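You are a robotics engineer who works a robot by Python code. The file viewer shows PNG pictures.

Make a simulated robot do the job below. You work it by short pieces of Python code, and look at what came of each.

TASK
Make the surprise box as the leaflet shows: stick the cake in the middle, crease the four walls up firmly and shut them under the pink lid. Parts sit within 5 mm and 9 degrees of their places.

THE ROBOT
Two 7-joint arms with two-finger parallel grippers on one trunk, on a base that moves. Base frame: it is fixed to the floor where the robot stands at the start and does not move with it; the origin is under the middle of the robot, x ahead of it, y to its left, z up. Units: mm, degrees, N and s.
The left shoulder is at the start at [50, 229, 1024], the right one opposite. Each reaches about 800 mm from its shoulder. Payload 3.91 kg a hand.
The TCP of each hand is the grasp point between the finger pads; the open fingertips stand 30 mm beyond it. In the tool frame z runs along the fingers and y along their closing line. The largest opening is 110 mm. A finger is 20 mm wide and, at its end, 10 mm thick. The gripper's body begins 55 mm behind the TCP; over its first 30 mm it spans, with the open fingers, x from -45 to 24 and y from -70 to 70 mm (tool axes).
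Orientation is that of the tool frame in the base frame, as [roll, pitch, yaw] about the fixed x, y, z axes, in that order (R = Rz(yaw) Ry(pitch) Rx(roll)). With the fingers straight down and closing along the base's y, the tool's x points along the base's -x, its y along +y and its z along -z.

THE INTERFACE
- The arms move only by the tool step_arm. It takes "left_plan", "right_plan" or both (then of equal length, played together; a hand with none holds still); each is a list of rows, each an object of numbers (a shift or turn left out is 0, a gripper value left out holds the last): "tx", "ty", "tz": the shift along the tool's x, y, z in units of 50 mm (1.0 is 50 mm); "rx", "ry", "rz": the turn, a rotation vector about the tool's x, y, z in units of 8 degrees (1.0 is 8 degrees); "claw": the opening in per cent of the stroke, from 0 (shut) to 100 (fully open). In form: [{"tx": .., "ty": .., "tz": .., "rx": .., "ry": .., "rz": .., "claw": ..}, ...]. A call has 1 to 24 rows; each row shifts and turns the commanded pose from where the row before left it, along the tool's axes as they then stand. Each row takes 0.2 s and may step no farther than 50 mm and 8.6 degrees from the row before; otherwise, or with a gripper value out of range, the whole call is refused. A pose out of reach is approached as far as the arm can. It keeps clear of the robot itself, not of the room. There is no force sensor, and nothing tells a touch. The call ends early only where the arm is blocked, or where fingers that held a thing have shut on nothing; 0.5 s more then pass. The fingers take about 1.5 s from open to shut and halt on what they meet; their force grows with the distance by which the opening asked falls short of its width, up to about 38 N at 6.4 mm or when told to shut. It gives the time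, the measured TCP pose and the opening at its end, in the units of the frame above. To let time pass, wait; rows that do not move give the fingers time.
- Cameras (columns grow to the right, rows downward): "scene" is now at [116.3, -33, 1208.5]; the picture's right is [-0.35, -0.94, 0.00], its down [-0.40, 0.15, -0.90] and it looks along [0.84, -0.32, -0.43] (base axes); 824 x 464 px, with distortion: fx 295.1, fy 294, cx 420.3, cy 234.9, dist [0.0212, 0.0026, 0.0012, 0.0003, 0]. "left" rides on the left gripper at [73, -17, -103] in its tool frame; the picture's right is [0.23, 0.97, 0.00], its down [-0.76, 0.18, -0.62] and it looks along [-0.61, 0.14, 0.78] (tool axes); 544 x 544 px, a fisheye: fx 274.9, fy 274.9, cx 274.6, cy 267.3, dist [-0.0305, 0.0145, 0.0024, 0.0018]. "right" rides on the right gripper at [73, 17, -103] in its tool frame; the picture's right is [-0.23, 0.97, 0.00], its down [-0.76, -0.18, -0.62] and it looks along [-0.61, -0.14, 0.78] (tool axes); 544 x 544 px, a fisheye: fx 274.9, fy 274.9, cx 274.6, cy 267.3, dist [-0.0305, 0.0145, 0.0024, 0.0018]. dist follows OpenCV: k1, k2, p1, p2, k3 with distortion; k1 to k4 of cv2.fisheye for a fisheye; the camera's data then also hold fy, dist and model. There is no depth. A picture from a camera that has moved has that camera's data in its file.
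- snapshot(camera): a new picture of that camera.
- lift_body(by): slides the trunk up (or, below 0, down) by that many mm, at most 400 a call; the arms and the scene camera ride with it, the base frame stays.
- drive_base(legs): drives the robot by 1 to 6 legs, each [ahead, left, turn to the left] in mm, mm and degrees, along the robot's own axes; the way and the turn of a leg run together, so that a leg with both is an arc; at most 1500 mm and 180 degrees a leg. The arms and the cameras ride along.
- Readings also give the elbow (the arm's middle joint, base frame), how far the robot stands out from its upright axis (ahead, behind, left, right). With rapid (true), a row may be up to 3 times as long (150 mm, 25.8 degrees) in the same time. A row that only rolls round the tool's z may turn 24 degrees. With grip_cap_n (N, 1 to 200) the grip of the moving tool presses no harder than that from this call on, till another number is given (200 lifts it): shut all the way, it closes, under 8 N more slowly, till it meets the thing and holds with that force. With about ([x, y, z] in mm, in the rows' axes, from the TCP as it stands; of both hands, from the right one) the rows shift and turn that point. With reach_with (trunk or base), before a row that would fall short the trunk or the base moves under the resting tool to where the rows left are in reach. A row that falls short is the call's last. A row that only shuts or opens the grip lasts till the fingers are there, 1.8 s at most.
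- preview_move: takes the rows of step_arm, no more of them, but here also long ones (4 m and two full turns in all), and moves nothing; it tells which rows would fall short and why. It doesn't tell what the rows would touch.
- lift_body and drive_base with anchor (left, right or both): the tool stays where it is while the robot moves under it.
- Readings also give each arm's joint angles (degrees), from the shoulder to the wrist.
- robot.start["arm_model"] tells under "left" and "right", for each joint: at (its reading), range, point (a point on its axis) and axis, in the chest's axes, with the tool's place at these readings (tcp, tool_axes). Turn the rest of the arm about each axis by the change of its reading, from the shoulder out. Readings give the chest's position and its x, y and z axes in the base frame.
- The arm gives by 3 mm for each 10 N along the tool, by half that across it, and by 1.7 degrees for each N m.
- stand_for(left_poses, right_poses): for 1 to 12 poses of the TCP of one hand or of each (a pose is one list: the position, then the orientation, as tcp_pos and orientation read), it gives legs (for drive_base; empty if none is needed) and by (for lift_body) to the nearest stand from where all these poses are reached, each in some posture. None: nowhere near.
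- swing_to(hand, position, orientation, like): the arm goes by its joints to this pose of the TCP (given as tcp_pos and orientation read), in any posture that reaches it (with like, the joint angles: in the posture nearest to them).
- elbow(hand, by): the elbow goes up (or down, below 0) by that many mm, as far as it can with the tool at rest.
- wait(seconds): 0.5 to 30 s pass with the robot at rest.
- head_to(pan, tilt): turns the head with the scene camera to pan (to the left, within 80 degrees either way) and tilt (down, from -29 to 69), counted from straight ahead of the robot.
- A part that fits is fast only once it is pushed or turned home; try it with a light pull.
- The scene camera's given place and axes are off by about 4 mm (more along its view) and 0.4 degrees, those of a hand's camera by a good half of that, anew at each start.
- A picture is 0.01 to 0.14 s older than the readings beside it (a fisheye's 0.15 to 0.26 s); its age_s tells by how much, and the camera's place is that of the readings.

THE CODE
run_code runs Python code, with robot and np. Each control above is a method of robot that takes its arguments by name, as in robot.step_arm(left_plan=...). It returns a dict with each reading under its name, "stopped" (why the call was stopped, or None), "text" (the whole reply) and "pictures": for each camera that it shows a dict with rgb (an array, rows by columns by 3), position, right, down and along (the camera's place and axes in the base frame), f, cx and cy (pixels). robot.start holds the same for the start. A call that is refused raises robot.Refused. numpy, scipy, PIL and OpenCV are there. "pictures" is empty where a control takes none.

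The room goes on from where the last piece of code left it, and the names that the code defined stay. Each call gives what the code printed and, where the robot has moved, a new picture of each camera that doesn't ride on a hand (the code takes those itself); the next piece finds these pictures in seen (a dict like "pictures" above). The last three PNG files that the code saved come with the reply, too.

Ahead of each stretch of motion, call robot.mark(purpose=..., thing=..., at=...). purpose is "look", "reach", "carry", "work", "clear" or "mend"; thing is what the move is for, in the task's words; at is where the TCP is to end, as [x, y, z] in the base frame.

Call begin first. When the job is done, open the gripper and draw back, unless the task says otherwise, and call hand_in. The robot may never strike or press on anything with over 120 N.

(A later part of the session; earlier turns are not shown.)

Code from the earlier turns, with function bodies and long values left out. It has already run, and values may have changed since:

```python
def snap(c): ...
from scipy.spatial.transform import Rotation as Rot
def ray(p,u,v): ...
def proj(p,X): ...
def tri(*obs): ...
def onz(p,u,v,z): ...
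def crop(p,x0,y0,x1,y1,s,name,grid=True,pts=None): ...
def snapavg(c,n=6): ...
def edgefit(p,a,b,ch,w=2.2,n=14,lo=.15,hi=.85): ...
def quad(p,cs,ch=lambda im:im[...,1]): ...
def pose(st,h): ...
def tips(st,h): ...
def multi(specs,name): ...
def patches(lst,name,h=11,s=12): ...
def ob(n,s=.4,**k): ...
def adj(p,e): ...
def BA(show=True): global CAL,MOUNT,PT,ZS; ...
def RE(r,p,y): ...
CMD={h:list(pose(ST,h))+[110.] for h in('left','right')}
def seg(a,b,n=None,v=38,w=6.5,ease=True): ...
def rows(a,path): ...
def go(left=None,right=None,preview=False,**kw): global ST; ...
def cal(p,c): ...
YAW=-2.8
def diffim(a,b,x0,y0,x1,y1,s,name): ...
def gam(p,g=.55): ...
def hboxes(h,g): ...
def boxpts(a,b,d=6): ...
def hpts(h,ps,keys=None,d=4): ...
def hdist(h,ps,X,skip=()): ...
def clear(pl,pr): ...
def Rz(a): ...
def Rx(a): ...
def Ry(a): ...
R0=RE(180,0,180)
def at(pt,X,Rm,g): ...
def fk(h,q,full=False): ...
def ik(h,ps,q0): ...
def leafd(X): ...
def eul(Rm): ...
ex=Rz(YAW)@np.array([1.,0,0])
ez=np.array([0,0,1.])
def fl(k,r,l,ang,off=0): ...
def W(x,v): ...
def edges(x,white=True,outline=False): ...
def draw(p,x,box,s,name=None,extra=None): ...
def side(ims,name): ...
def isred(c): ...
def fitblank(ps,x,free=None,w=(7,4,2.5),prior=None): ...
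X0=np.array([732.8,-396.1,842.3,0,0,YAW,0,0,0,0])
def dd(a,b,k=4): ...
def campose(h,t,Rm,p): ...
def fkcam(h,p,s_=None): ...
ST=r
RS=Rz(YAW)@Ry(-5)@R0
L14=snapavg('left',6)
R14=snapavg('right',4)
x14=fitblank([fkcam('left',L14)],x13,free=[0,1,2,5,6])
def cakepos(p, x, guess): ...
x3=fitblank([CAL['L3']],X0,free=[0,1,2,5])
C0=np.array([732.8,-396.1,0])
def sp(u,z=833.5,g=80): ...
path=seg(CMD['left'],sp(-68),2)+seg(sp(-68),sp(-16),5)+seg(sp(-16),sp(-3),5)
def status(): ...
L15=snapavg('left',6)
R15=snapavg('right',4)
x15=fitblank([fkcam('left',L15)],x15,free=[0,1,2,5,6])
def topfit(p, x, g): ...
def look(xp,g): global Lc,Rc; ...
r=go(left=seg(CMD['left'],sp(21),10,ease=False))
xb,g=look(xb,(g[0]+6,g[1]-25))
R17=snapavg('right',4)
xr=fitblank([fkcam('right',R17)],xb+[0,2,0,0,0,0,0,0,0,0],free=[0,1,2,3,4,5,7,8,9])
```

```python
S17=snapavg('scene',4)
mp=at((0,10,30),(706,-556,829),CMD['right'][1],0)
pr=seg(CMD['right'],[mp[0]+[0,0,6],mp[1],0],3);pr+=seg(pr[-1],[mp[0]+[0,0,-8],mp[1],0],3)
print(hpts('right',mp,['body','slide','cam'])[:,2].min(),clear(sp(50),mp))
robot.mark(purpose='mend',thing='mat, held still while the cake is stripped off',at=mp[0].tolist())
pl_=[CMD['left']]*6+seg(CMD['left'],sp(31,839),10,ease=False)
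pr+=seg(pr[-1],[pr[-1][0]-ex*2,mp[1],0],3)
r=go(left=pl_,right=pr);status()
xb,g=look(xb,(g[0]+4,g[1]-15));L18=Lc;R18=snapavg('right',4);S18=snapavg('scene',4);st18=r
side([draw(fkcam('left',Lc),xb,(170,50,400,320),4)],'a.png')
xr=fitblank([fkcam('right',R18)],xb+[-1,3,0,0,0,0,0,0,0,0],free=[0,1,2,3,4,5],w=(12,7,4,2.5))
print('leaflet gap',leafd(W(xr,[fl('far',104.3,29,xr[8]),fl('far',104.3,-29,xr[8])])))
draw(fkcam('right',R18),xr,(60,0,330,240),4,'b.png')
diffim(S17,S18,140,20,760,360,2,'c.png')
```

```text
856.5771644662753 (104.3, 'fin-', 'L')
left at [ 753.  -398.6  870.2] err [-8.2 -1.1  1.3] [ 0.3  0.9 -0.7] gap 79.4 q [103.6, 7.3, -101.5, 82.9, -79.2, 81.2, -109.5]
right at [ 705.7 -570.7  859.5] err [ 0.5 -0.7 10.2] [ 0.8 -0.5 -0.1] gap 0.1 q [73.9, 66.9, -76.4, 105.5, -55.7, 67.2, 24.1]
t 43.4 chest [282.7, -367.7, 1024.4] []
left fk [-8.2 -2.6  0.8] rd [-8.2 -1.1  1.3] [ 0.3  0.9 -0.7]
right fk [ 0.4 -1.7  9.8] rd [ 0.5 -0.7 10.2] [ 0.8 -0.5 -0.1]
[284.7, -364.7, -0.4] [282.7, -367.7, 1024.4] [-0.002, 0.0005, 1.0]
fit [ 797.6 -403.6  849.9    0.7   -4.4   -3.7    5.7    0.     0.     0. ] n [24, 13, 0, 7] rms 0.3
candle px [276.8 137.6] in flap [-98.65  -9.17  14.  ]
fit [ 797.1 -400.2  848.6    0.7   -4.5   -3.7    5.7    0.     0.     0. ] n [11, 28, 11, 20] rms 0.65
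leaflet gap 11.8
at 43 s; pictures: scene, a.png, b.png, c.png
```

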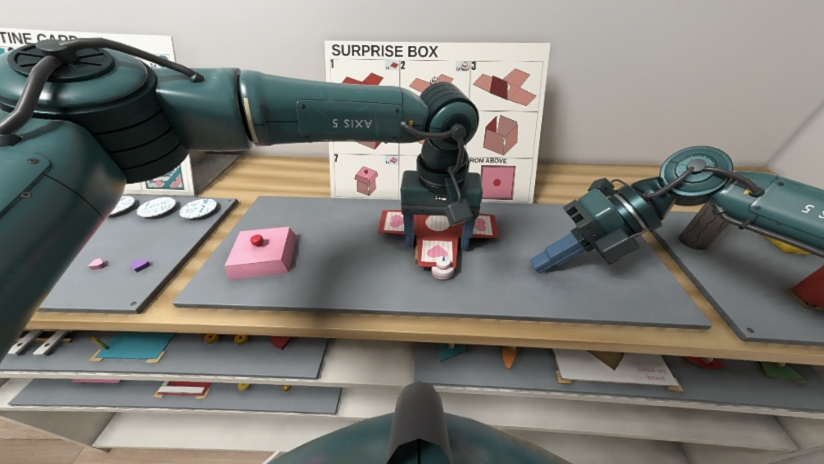

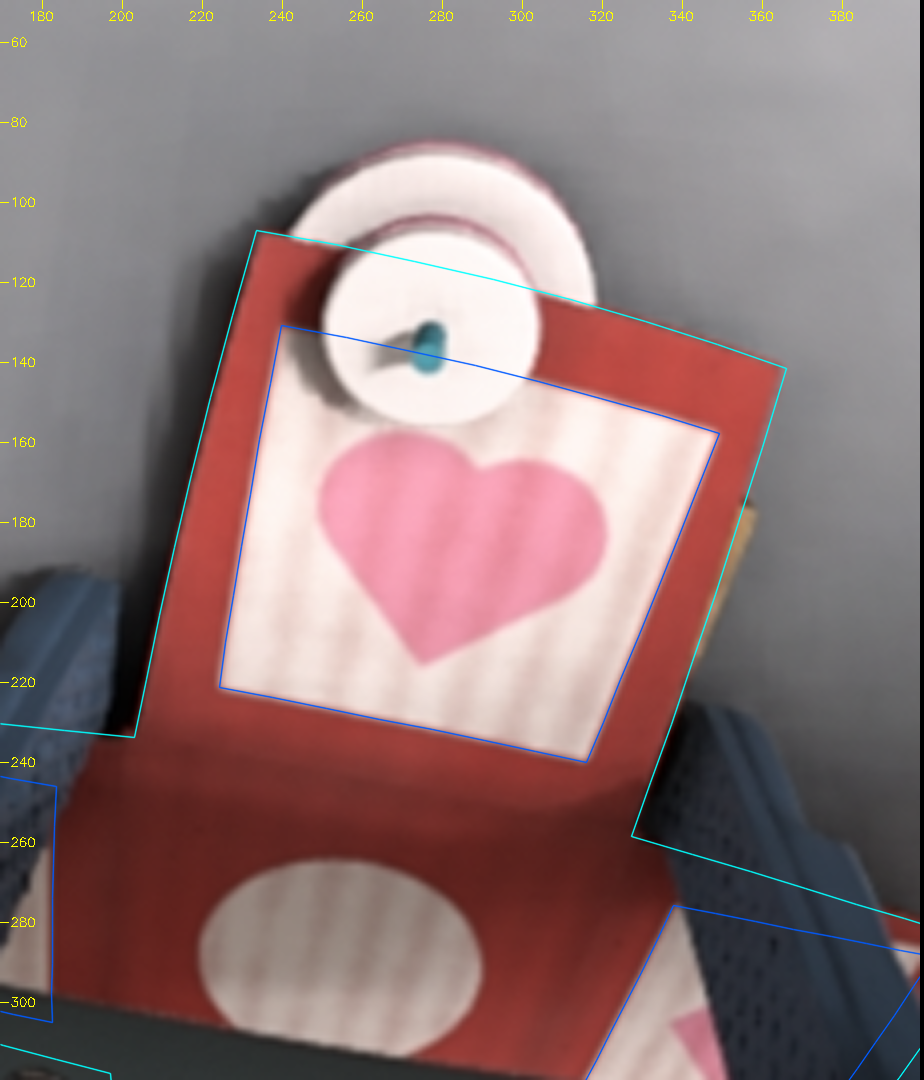

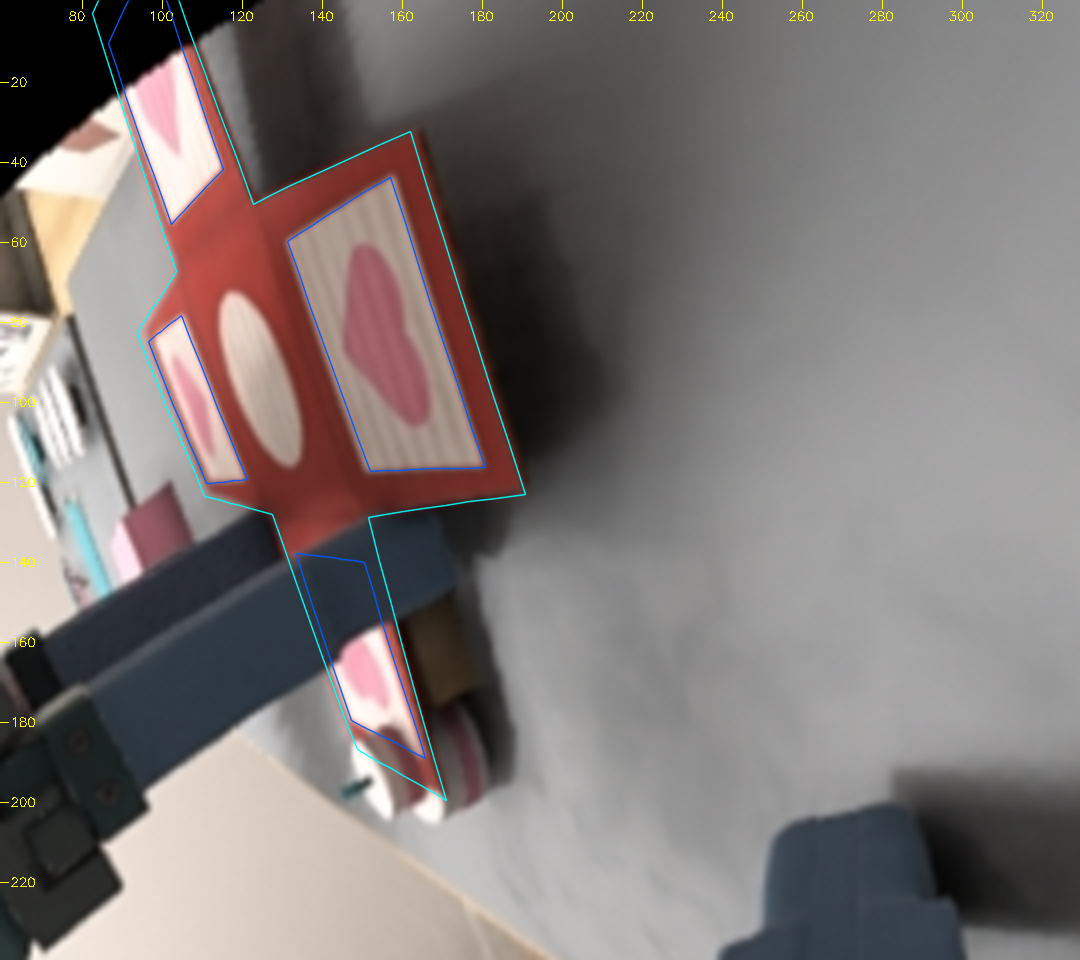

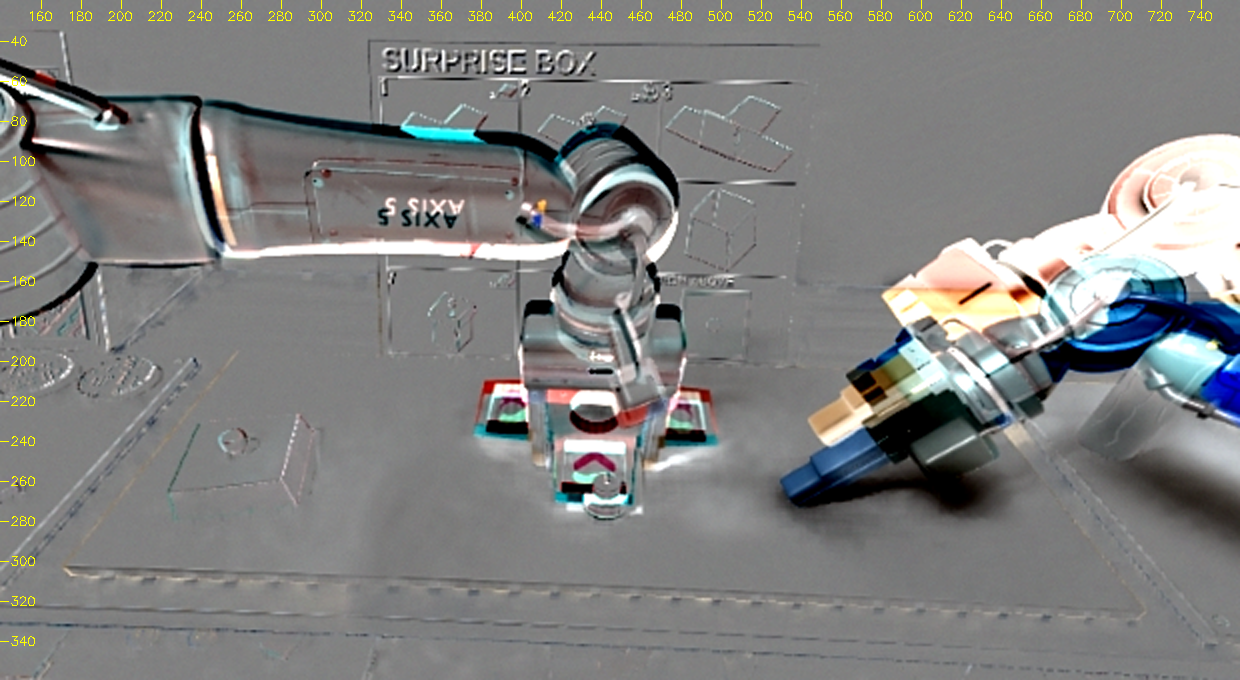

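```python
robot.mark(purpose='mend',thing='cake, stripped off the near wall against the block',at=sp(40,841.5)[0].tolist())
r=go(left=seg(CMD['left'],sp(40,841.5),9,ease=False));status()
xb,g=look(xb,(g[0]+5,g[1]-26));L19=Lc;R19=snapavg('right',4);st19=r
side([draw(fkcam('left',Lc),xb,(170,30,400,320),4)],'a.png')
xr=fitblank([fkcam('right',R19)],xb+[-.5,3.4,-1.3,0,0,0,0,0,0,0],free=[0,1,2,3,4,5],w=(12,7,4,2.5))
print('leaflet gap',leafd(W(xr,[fl('far',104.3,29,xr[8]),fl('far',104.3,-29,xr[8])])))
draw(fkcam('right',R19),xr,(60,0,330,240),4,'b.png')
```

```text
left at [ 761.1 -398.   871.5] err [-9.  -0.1  0.1] [ 0.5  1.2 -0.9] gap 79.4 q [103.3, 6.7, -101.4, 80.7, -78.9, 81.8, -111.3]
t 45.5 chest [282.5, -367.6, 1024.4] []
left fk [-10.5  -2.1  -1. ] rd [-9.  -0.1  0.1] [ 0.5  1.2 -0.9]
right fk [ 0.4 -1.8  9.7] rd [ 0.6 -0.7 10.2] [ 0.8 -0.6 -0.2]
[284.7, -364.7, -0.4] [282.5, -367.6, 1024.4] [-0.0023, 0.0006, 1.0]
fit [ 804.5 -403.6  851.6   -1.5   -1.1   -3.9    4.8    0.     0.     0. ] n [26, 12, 0, 7] rms 0.2
candle px [282.5 127. ] in flap [-105.41   -9.44   14.  ]
fit [ 811.6 -399.5  854.4   -1.6   -2.7   -3.1    4.8    0.     0.     0. ] n [12, 28, 8, 19] rms 0.35
leaflet gap 0.2
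at 46 s; pictures: scene, a.png, b.png
```

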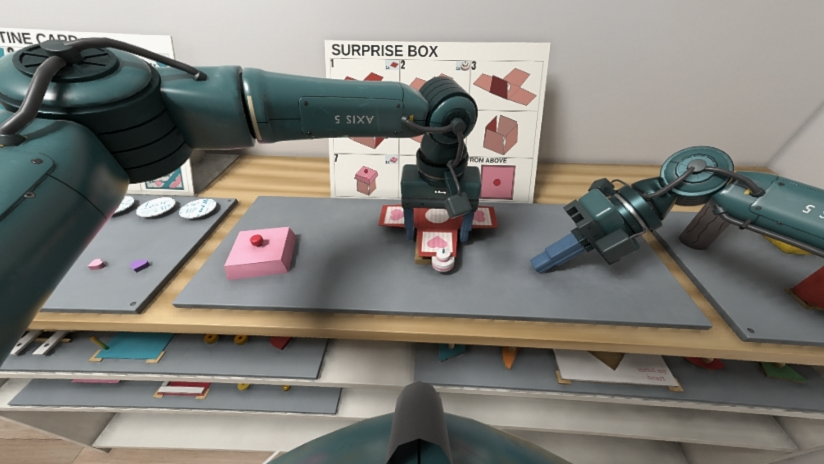

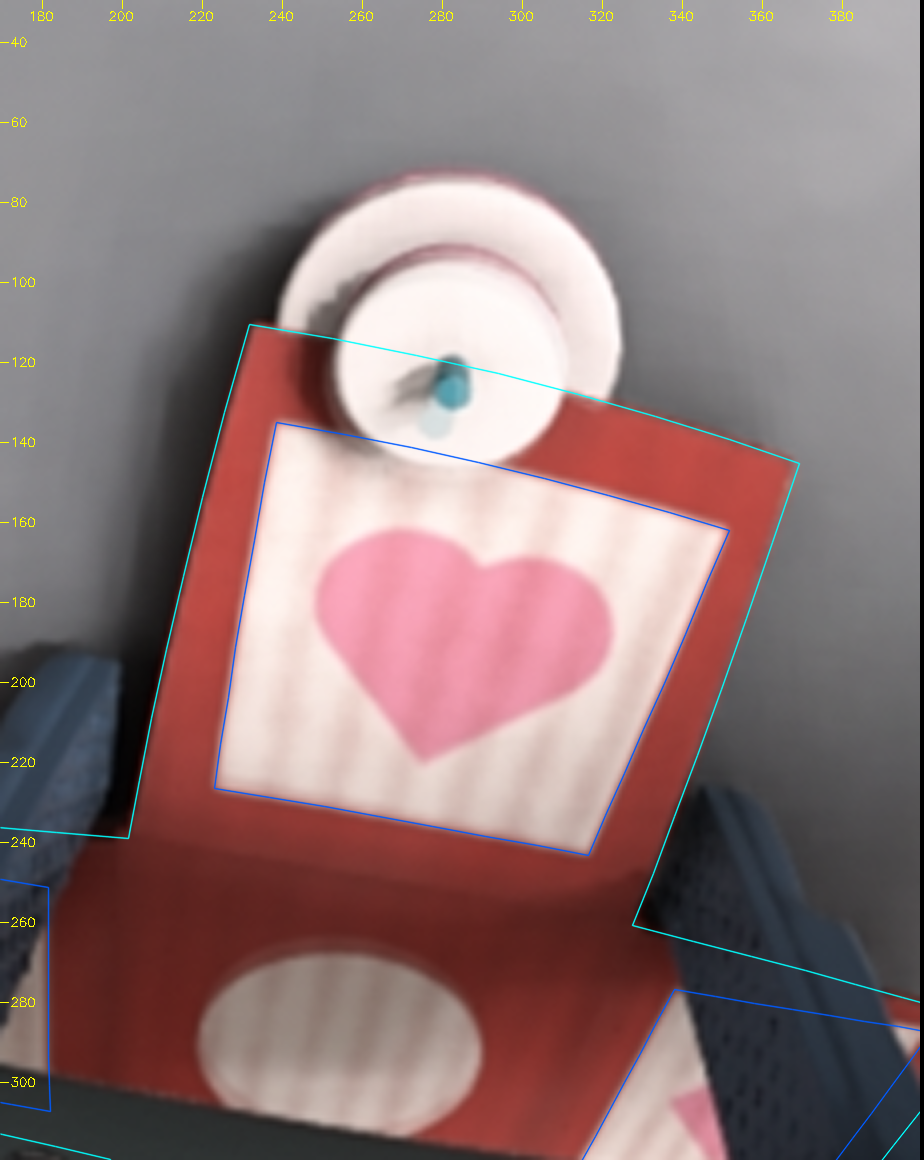

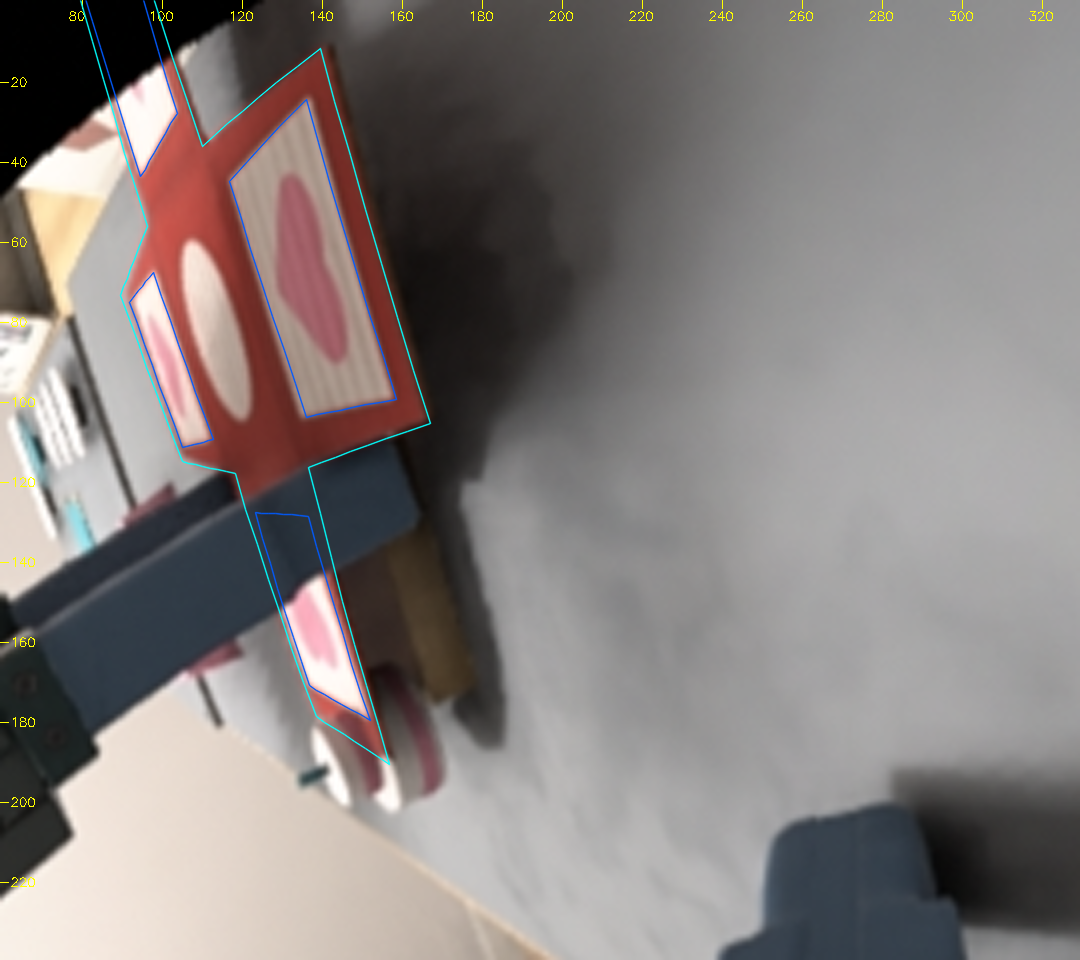

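```python
r=robot.wait(seconds=.5);ST=r;st20=r;status()
xb,g=look(xb,g);L20=Lc;R20=snapavg('right',5);S20=snapavg('scene',5)
xr=fitblank([fkcam('right',R20)],xr,free=[0,1,2,3,4,5,6,7,8,9])
print('leaflet gap',leafd(W(xr,[fl('far',104.3,29,xr[8]),fl('far',104.3,-29,xr[8])])))
print('cake bottom',W(xb,fl('near',105.5,9.4,xb[6],-13.3)))
side([draw(fkcam('left',Lc),xb,(170,30,400,320),3.5),draw(gam(fkcam('right',R20),.7),xr,(100,110,200,220),8)],'a.png')
diffim(S18,S20,300,20,600,330,3,'c.png')
crop(S20,370,190,510,290,10,'b.png')
```

```text
left fk [-1.6 -1.2  2.5] rd [-4.1 -0.8  2. ] [ 0.1 -0.2 -0.3]
right fk [ 1.6 -1.1 10.8] rd [ 0.6 -0.7 10.2] [ 0.8 -0.4 -0.2]
[284.7, -364.7, -0.4] [284.6, -367.5, 1025.7] [-0.0012, 0.0005, 1.0]
fit [ 813.8 -402.4  856.2    0.2   -1.7   -2.9    3.4    0.     0.     0. ] n [26, 13, 0, 7] rms 0.28
candle px [279.5 125.9] in flap [-105.31   -9.39   14.  ]
fit [ 812.7 -399.7  856.    -0.2   -0.8   -2.9    1.5   -1.2    1.3   -0.5] n [12, 28, 8, 20] rms 0.1
leaflet gap -0.5
cake bottom [ 707.56686408 -406.31006767  844.02962981]
at 47 s; pictures: scene, a.png, c.png, b.png
```

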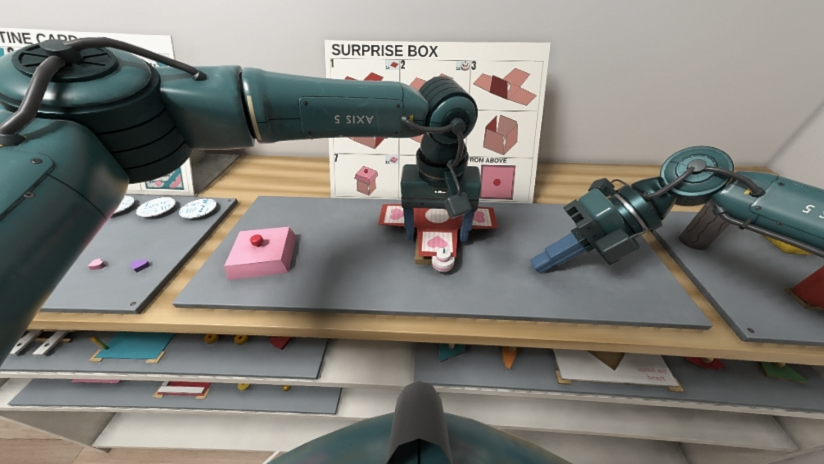

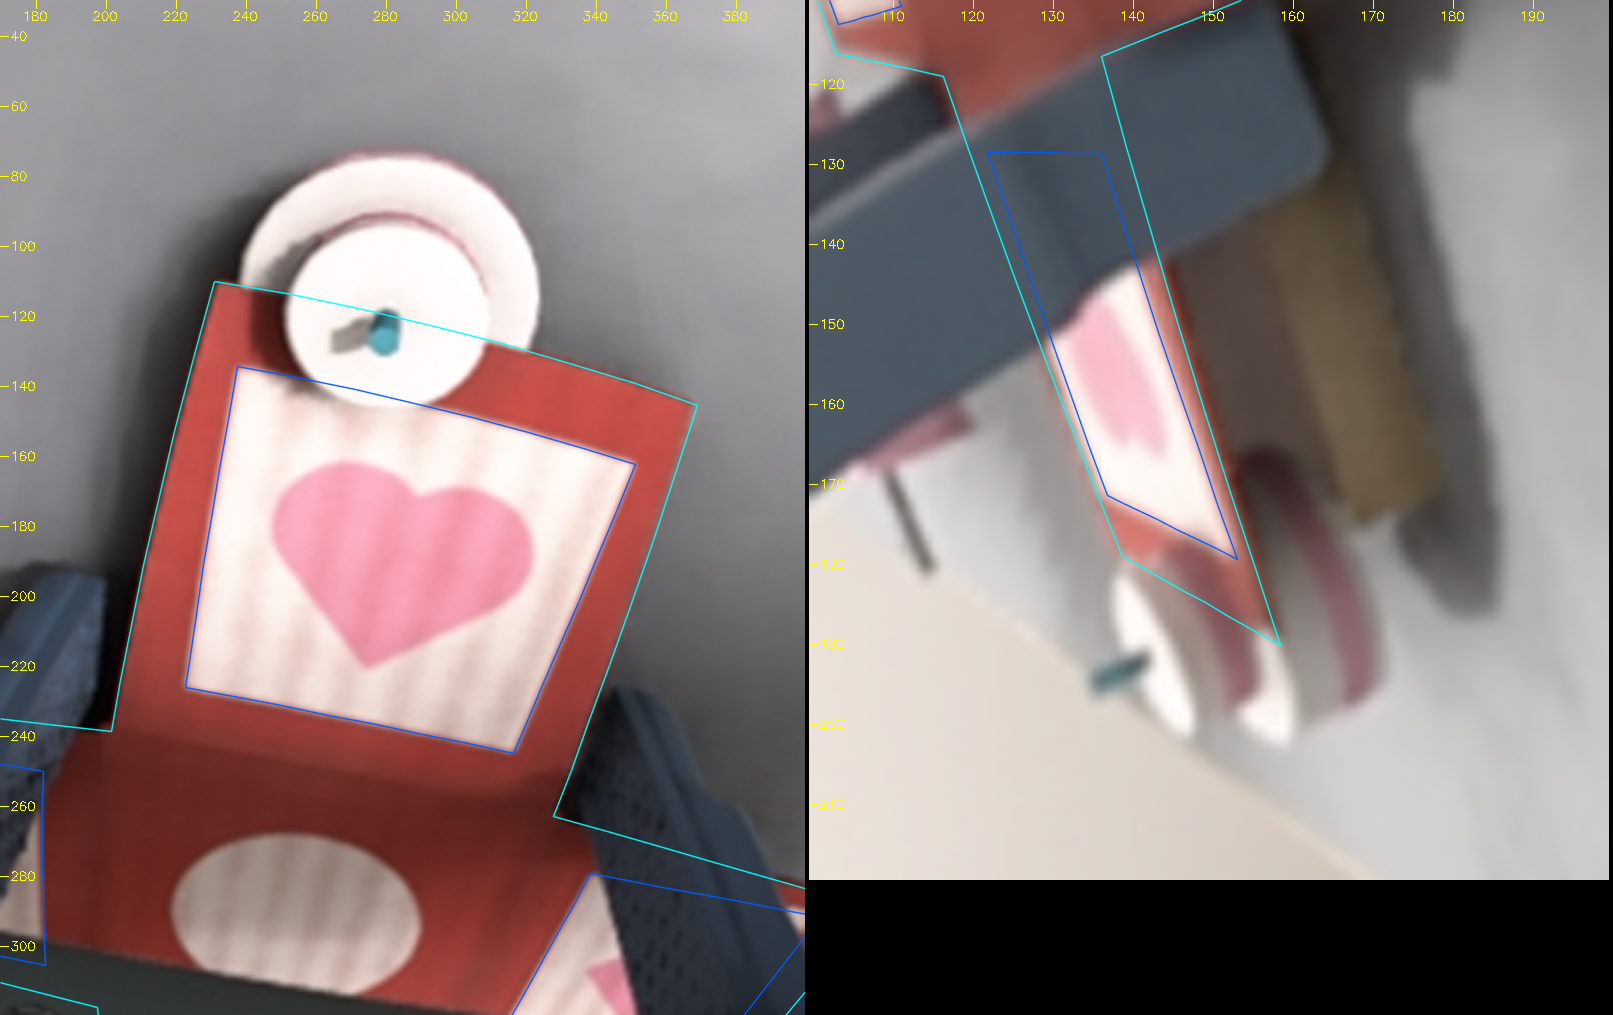

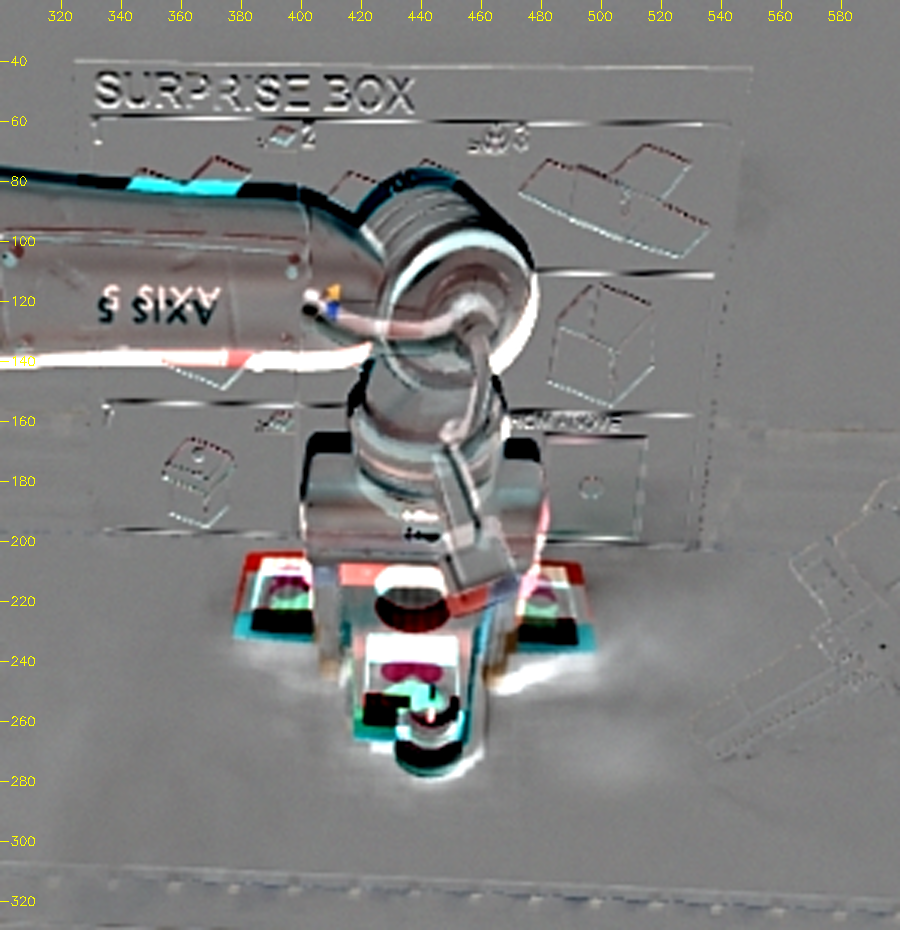

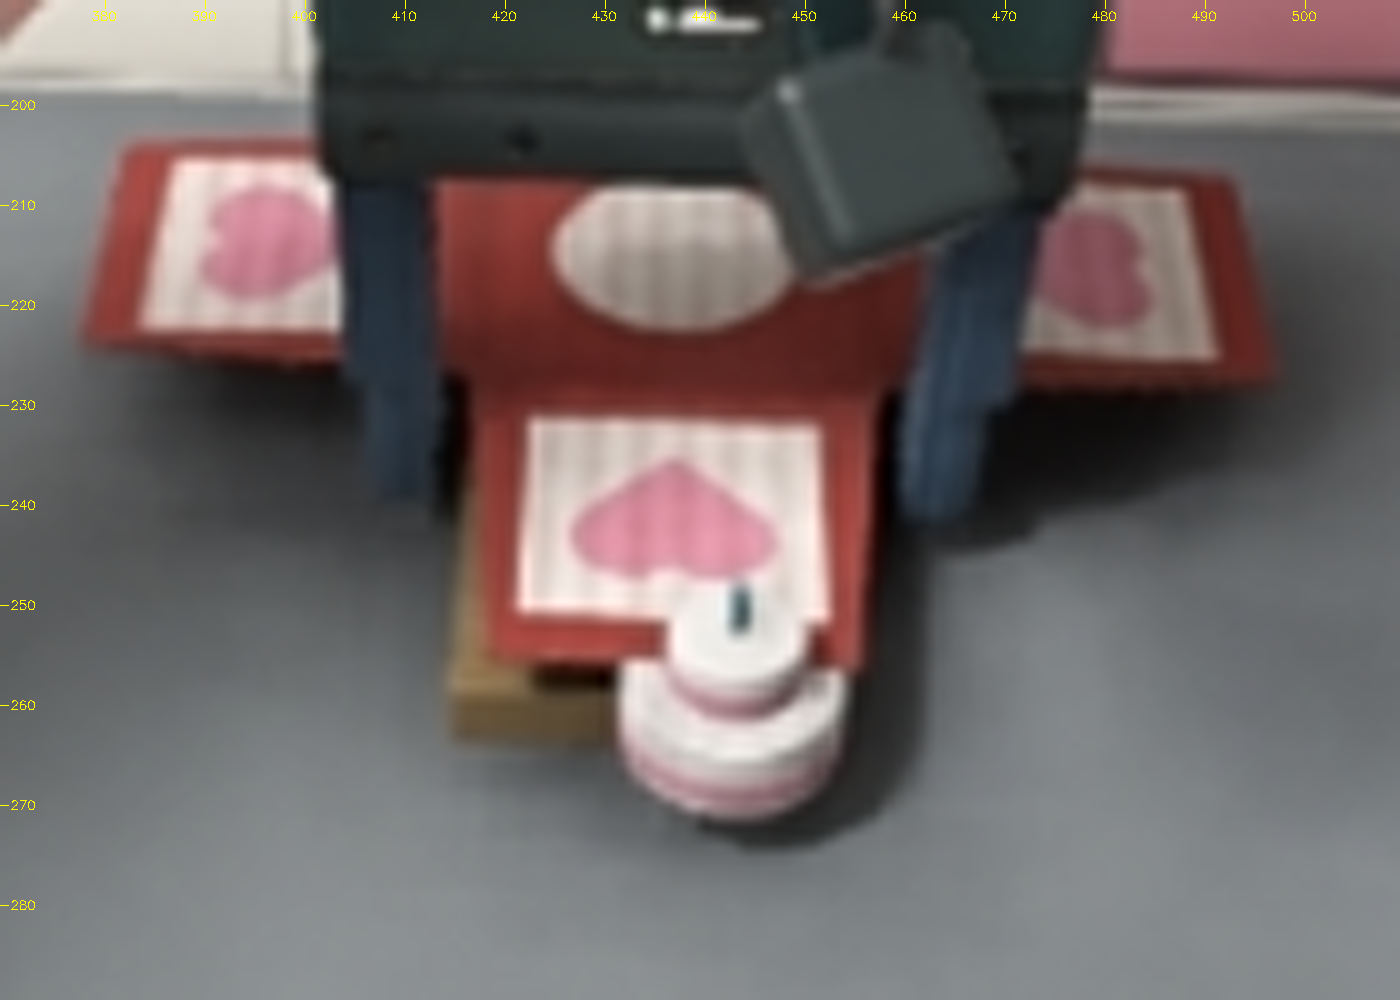

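```python
q=cal(S20,'scene')
print('block near-left top',onz(q,414.3,258.7,841.3),'bottom',onz(q,414.5,263.7,829.3))
print('block near-left (L17)',onz(fkcam('left',L18,st18),358.5,176.5,842),'near-right',onz(fkcam('right',R20),168.5,175.5,842.3),onz(fkcam('right',R20),179,170.3,830.3))
patches([[(S20,174,302),(S20,711,326),(S20,259,197),(S20,132,303),(S20,752,330)]],'a.png')
RS0=Rz(YAW)@R0
R2=RE(180,0,90)
print(R2)
for lt in (-5,0,5):
  pl=at((0,0,30),(741,-398.5,833.5),Rz(YAW)@Ry(lt)@R0,70)
  for th in (45,50,55,60):
    for yw in (-3,-15):
      Rm=Rz(yw)@Rx(th)@R2
      pr=at((-10,0,30),(679.3,-403,844.5),Rm,40)
      print(lt,th,yw,clear(pl,pr),hpts('right',pr,['body'])[:,2].min().round(),ik('right',pr,np.array(ST['right_joint angles'])+[0,0,0,0,0,0,-90]))
```

```text
block near-left top [ 716.1 -361.3  841.3] bottom [ 716.3 -361.5  829.3]
block near-left (L17) [ 717.5 -362.9  842. ] near-right [ 714.3 -421.9  842.3] [ 713.4 -419.5  830.3]
[[ 0.  1.  0.]
 [ 1. -0. -0.]
 [ 0.  0. -1.]]
-5 45 -3 (-15.2, 'cam', 'R') 880.0 (array([ 78.6,  50. , -80.4, 119.6, -79.4,  52. , -23.7]), 0.0, array([ 543., -823.,  987.]))
-5 45 -15 (-14.1, 'cam', 'R') 880.0 (array([ 73.3,  50.9, -75.2, 126.2, -95.8,  52.5,  -2.2]), 0.1, array([ 536., -826.,  971.]))
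-5 50 -3 (-6.5, 'wrist', 'L') 872.0 (array([ 76.1,  52.5, -80.2, 119.9, -76.1,  47.1, -28.9]), 0.0, array([ 532., -831.,  981.]))
-5 50 -15 (-3.0, 'cam', 'R') 872.0 (array([ 69.9,  53.6, -74.2, 127.1, -95.6,  46.7,  -5.4]), 0.1, array([ 522., -836.,  963.]))
-5 55 -3 (1.7, 'body', 'L') 865.0 (array([ 73.6,  54.5, -80.2, 119.8, -71.7,  42.4, -35.2]), 0.0, array([ 522., -839.,  974.]))
-5 55 -15 (8.0, 'cam', 'R') 865.0 (array([ 66.9,  56.1, -73.9, 127.6, -94.4,  40.4,  -9.3]), 0.1, array([ 509., -844.,  957.]))
-5 60 -3 (8.2, 'body', 'L') 857.0 (array([ 70.7,  56.2, -79.8, 119.5, -66. ,  38.3, -42.9]), 0.0, array([ 512., -844.,  967.]))
-5 60 -15 (15.6, 'body', 'L') 857.0 (array([ 64.6,  58.3, -74.8, 127.8, -91.9,  33.6, -14.4]), 0.1, array([ 497., -851.,  954.]))
0 45 -3 (-12.8, 'cam', 'R') 880.0 (array([ 78.6,  50. , -80.4, 119.6, -79.4,  52. , -23.7]), 0.0, array([ 543., -823.,  987.]))
0 45 -15 (-9.6, 'wrist', 'L') 880.0 (array([ 73.3,  50.9, -75.2, 126.2, -95.8,  52.5,  -2.2]), 0.1, array([ 536., -826.,  971.]))
0 50 -3 (-6.4, 'wrist', 'L') 872.0 (array([ 76.1,  52.5, -80.2, 119.9, -76.1,  47.1, -28.9]), 0.0, array([ 532., -831.,  981.]))
0 50 -15 (-2.1, 'cam', 'R') 872.0 (array([ 69.9,  53.6, -74.2, 127.1, -95.6,  46.7,  -5.4]), 0.1, array([ 522., -836.,  963.]))
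0 55 -3 (1.8, 'body', 'L') 865.0 (array([ 73.6,  54.5, -80.2, 119.8, -71.7,  42.4, -35.2]), 0.0, array([ 522., -839.,  974.]))
0 55 -15 (5.6, 'cam', 'L') 865.0 (array([ 66.9,  56.1, -73.9, 127.6, -94.4,  40.4,  -9.3]), 0.1, array([ 509., -844.,  957.]))
0 60 -3 (8.5, 'body', 'L') 857.0 (array([ 70.7,  56.2, -79.8, 119.5, -66. ,  38.3, -42.9]), 0.0, array([ 512., -844.,  967.]))
0 60 -15 (15.4, 'cam', 'L') 857.0 (array([ 64.6,  58.3, -74.8, 127.8, -91.9,  33.6, -14.4]), 0.1, array([ 497., -851.,  954.]))
5 45 -3 (-13.0, 'cam', 'R') 880.0 (array([ 78.6,  50. , -80.4, 119.6, -79.4,  52. , -23.7]), 0.0, array([ 543., -823.,  987.]))
5 45 -15 (-12.2, 'cam', 'R') 880.0 (array([ 73.3,  50.9, -75.2, 126.2, -95.8,  52.5,  -2.2]), 0.1, array([ 536., -826.,  971.]))
5 50 -3 (-5.4, 'cam', 'R') 872.0 (array([ 76.1,  52.5, -80.2, 119.9, -76.1,  47.1, -28.9]), 0.0, array([ 532., -831.,  981.]))
5 50 -15 (-5.7, 'cam', 'R') 872.0 (array([ 69.9,  53.6, -74.2, 127.1, -95.6,  46.7,  -5.4]), 0.1, array([ 522., -836.,  963.]))
5 55 -3 (1.8, 'body', 'L') 865.0 (array([ 73.6,  54.5, -80.2, 119.8, -71.7,  42.4, -35.2]), 0.0, array([ 522., -839.,  974.]))
5 55 -15 (1.8, 'cam', 'L') 865.0 (array([ 66.9,  56.1, -73.9, 127.6, -94.4,  40.4,  -9.3]), 0.1, array([ 509., -844.,  957.]))
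5 60 -3 (8.8, 'body', 'R') 857.0 (array([ 70.7,  56.2, -79.8, 119.5, -66. ,  38.3, -42.9]), 0.0, array([ 512., -844.,  967.]))
5 60 -15 (15.0, 'cam', 'L') 857.0 (array([ 64.6,  58.3, -74.8, 127.8, -91.9,  33.6, -14.4]), 0.1, array([ 497., -851.,  954.]))
at 47 s; pictures: a.png
```

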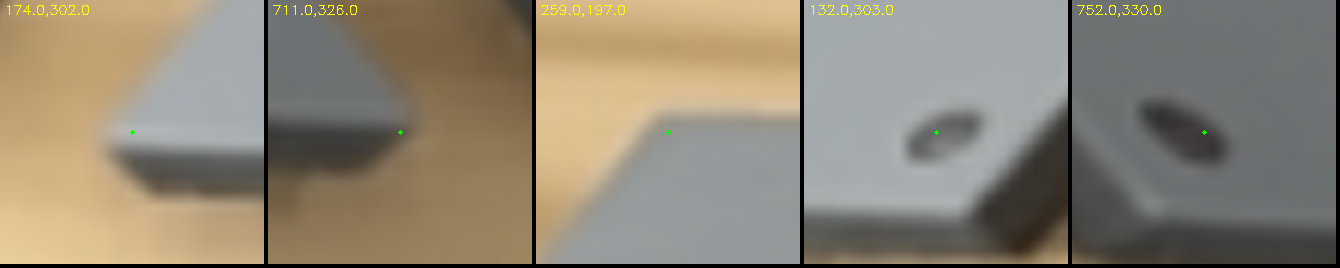

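```python
RG=Rz(-6)@Rx(68)@R2
ck=W(xb,fl('near',105.5,9.4,xb[6]))-ex*3;print(ck)
pg=at((-10,0,30),ck+[0,-28,8],RG,40)
ra=[CMD['right'][0]+[0,0,22],CMD['right'][1],0];rb=[pg[0]+[0,-70,14],RG,40]
pr=seg(CMD['right'],ra,2)+seg(ra,rb,14)+seg(rb,pg,3)
l1=[CMD['left'][0]-ex*3,RS,0]
pl_=[[CMD['left'][0],RS,0]]*8+seg([CMD['left'][0],RS,0],l1,2)
lp=[pose(ST,'left')[0],RS,75]
print([(clear(lp,p_)[0],hpts('right',p_)[:,2].min().round()) for p_ in pr],clear(lp,at((-10,0,30),ck+[0,5,1],RG,40)))
print(max(np.linalg.norm([w_['rx'],w_['ry'],w_['rz']])*8 for w_ in rows(CMD['right'],pr)))
pv=go(left=pl_,right=pr,preview=True)
```

```text
[ 704.98220041 -406.22617864  857.32310685]
[(102.1, np.float64(832.0)), (100.0, np.float64(843.0)), (96.6, np.float64(842.0)), (92.9, np.float64(842.0)), (89.4, np.float64(842.0)), (86.3, np.float64(843.0)), (83.7, np.float64(844.0)), (81.9, np.float64(846.0)), (78.4, np.float64(849.0)), (76.3, np.float64(853.0)), (72.5, np.float64(857.0)), (67.4, np.float64(862.0)), (62.4, np.float64(867.0)), (57.9, np.float64(872.0)), (54.4, np.float64(876.0)), (51.8, np.float64(879.0)), (32.8, np.float64(875.0)), (16.5, np.float64(869.0)), (14.8, np.float64(865.0))] (15.8, 'fin-', 'L')
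7.710159328710823
every row is in reach
at 47 s; pictures: scene
```

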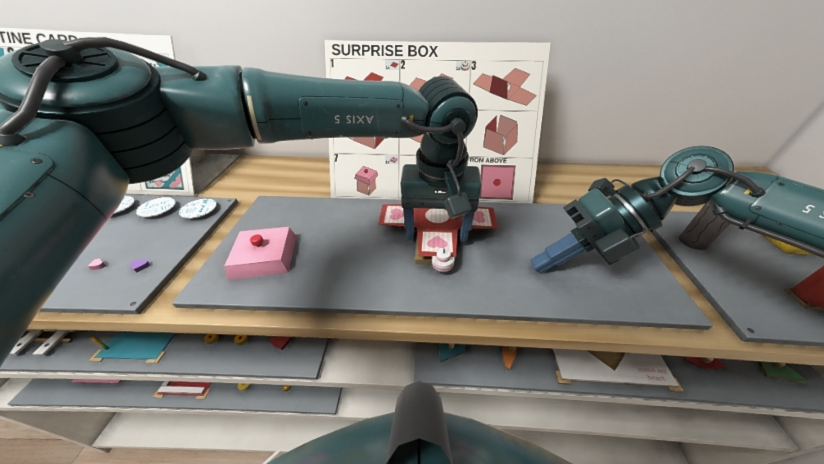

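```python
robot.mark(purpose='reach',thing='cake',at=at((-10,0,30),ck+[0,4,1],RG,40)[0].tolist())
r=go(left=pl_,right=pr,grip_cap_n=10);status();st21=r
xb,g=look(xb,g);L21=Lc;R21=snapavg('right',5);S21=snapavg('scene',5)
xr=fitblank([fkcam('right',R21)],xb,free=[0,1,2,3,4,5,6],w=(12,7,4,2.5))
side([draw(fkcam('left',Lc),xb,(120,30,400,320),3,extra=tips(r,'right')),draw(fkcam('right',R21),xr,(120,100,440,390),3,extra=tips(r,'right'))],'a.png')
crop(cal(S21,'scene'),380,170,560,300,8,'b.png',pts=tips(r,'right'))
```

```text
left at [ 765.5 -398.1  872.9] err [-1.6 -0.3  1.5] [ 0.1 -0.2 -0.3] gap 71.0 q [103.9, 7.2, -101.4, 81.2, -79.8, 81.2, -110.3]
right at [ 703.  -457.4  886.1] err [0.5 0.8 0.3] [-0.  -0.2  0. ] gap 40.1 q [61.0, 60.5, -68.2, 115.9, -54.2, 39.6, -55.8]
t 51.6 chest [285.6, -367.2, 1024.4] []
left fk [-0.2 -0.1  2.5] rd [-1.6 -0.3  1.5] [ 0.1 -0.2 -0.3]
right fk [0.2 0.6 0. ] rd [0.5 0.8 0.3] [-0.  -0.2  0. ]
[284.7, -364.7, -0.4] [285.6, -367.2, 1024.4] [0.0, 0.0, 1.0]
fit [ 813.1 -400.7  856.6   -0.3   -2.    -2.5    3.2    0.     0.     0. ] n [26, 11, 0, 8] rms 0.25
candle px [278.8 127. ] in flap [-105.47   -9.42   14.  ]
fit [ 813.5 -398.8  857.4   -0.    -2.1   -2.6    3.     0.     0.     0. ] n [18, 24, 28, 1] rms 0.22
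at 52 s; pictures: scene, a.png, b.png
```

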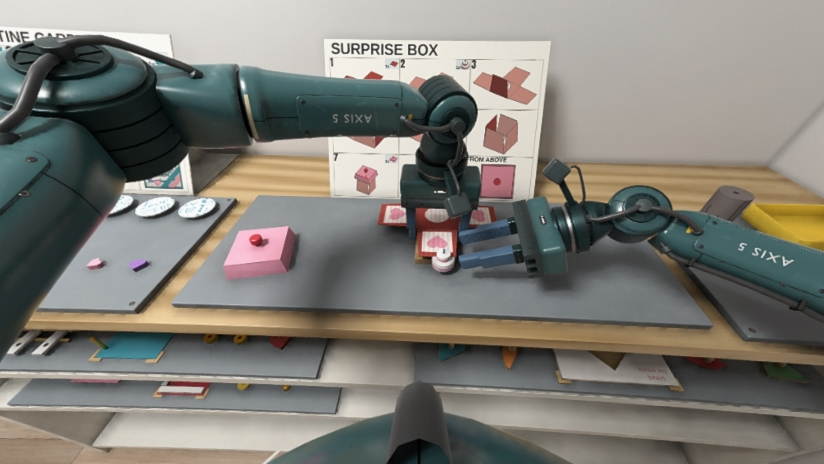

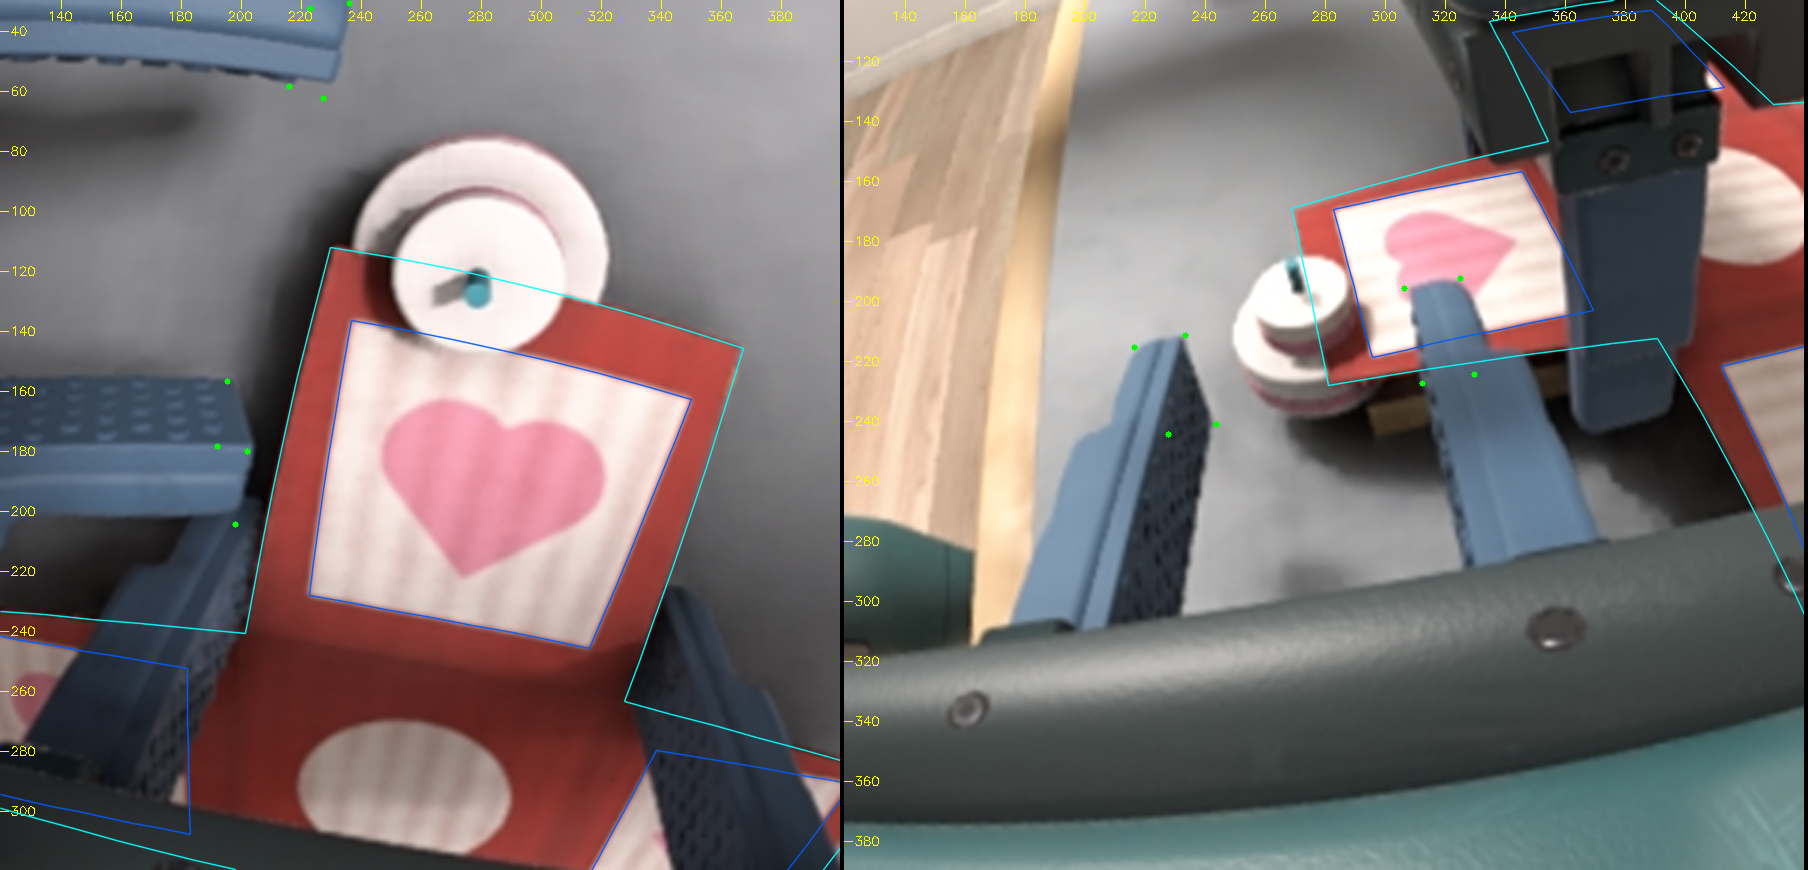

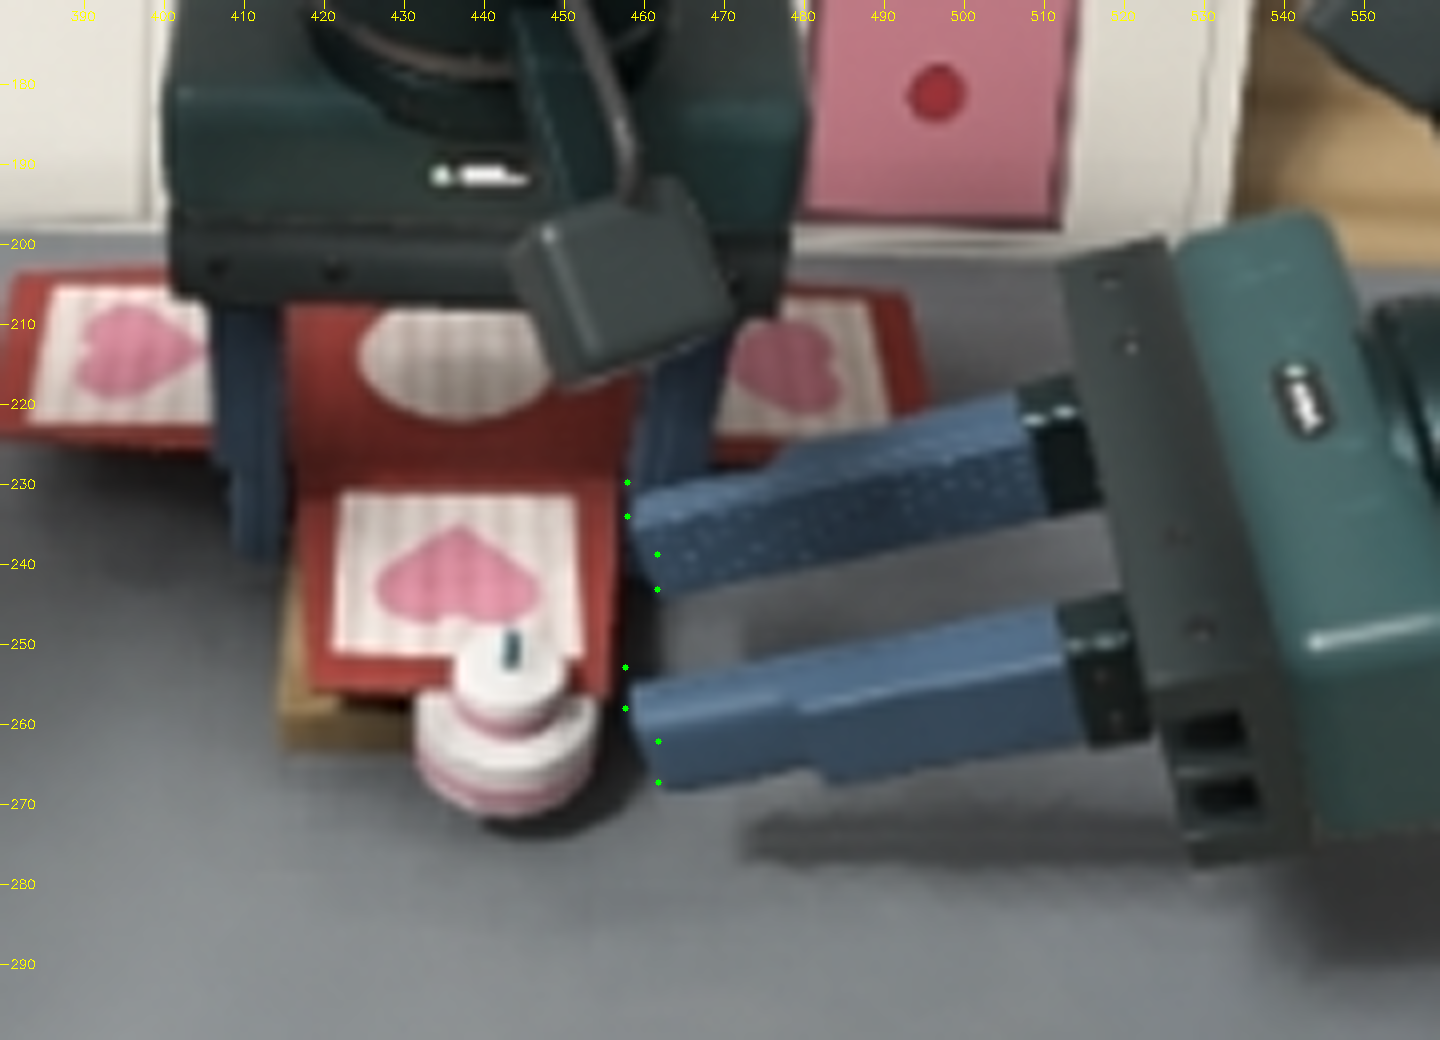

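```python
ckr=W(xr,fl('near',105.5,9.4,xr[6]));ckl=W(xb,fl('near',105.5,9.4,xb[6]));print(ckr,ckl)
gp=at((-10,0,30),[708.6,-400.8,858.0],RG,40)
r=go(right=seg(CMD['right'],gp,4)+[[gp[0],RG,0]],grip_cap_n=200);status();st22=r
xb,g=look(xb,g);L22=Lc;R22=snapavg('right',5);S22=snapavg('scene',5)
xr=fitblank([fkcam('right',R22)],xr,free=[0,1,2,3,4,5,6])
side([draw(fkcam('left',Lc),xb,(120,30,400,320),3),draw(fkcam('right',R22),xr,(120,100,440,390),3)],'a.png')
crop(cal(S22,'scene'),400,200,510,290,10,'b.png')
```

```text
[ 707.73836157 -403.47938576  857.20865956] [ 707.28239619 -405.46424017  856.92292857]
right at [ 705.8 -424.5  878.8] err [-0.3  0.2  0.3] [-0.1 -0.   0.1] gap 18.6 q [62.9, 55.0, -71.3, 115.2, -60.0, 36.4, -50.2]
t 53.5 chest [285.6, -367.1, 1024.4] []
left fk [ 0.7 -0.1  2.7] rd [ 0.6 -0.5  1.7] [-0.  -0.3 -0. ]
right fk [-0.4  1.   1.6] rd [-0.3  0.2  0.3] [-0.1 -0.   0.1]
[284.7, -364.7, -0.4] [285.6, -367.1, 1024.4] [0.0, 0.0, 1.0]
fit [ 814.  -400.7  857.    -0.4   -1.9   -2.4    3.     0.     0.     0. ] n [22, 11, 0, 8] rms 0.22
candle px [279.6 121.1] in flap [-107.69   -9.6    14.  ]
fit [ 813.8 -397.2  857.6   -0.2   -2.5   -2.6    3.2    0.     0.     0. ] n [12, 19, 17, 0] rms 0.16
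at 54 s; pictures: scene, a.png, b.png
```

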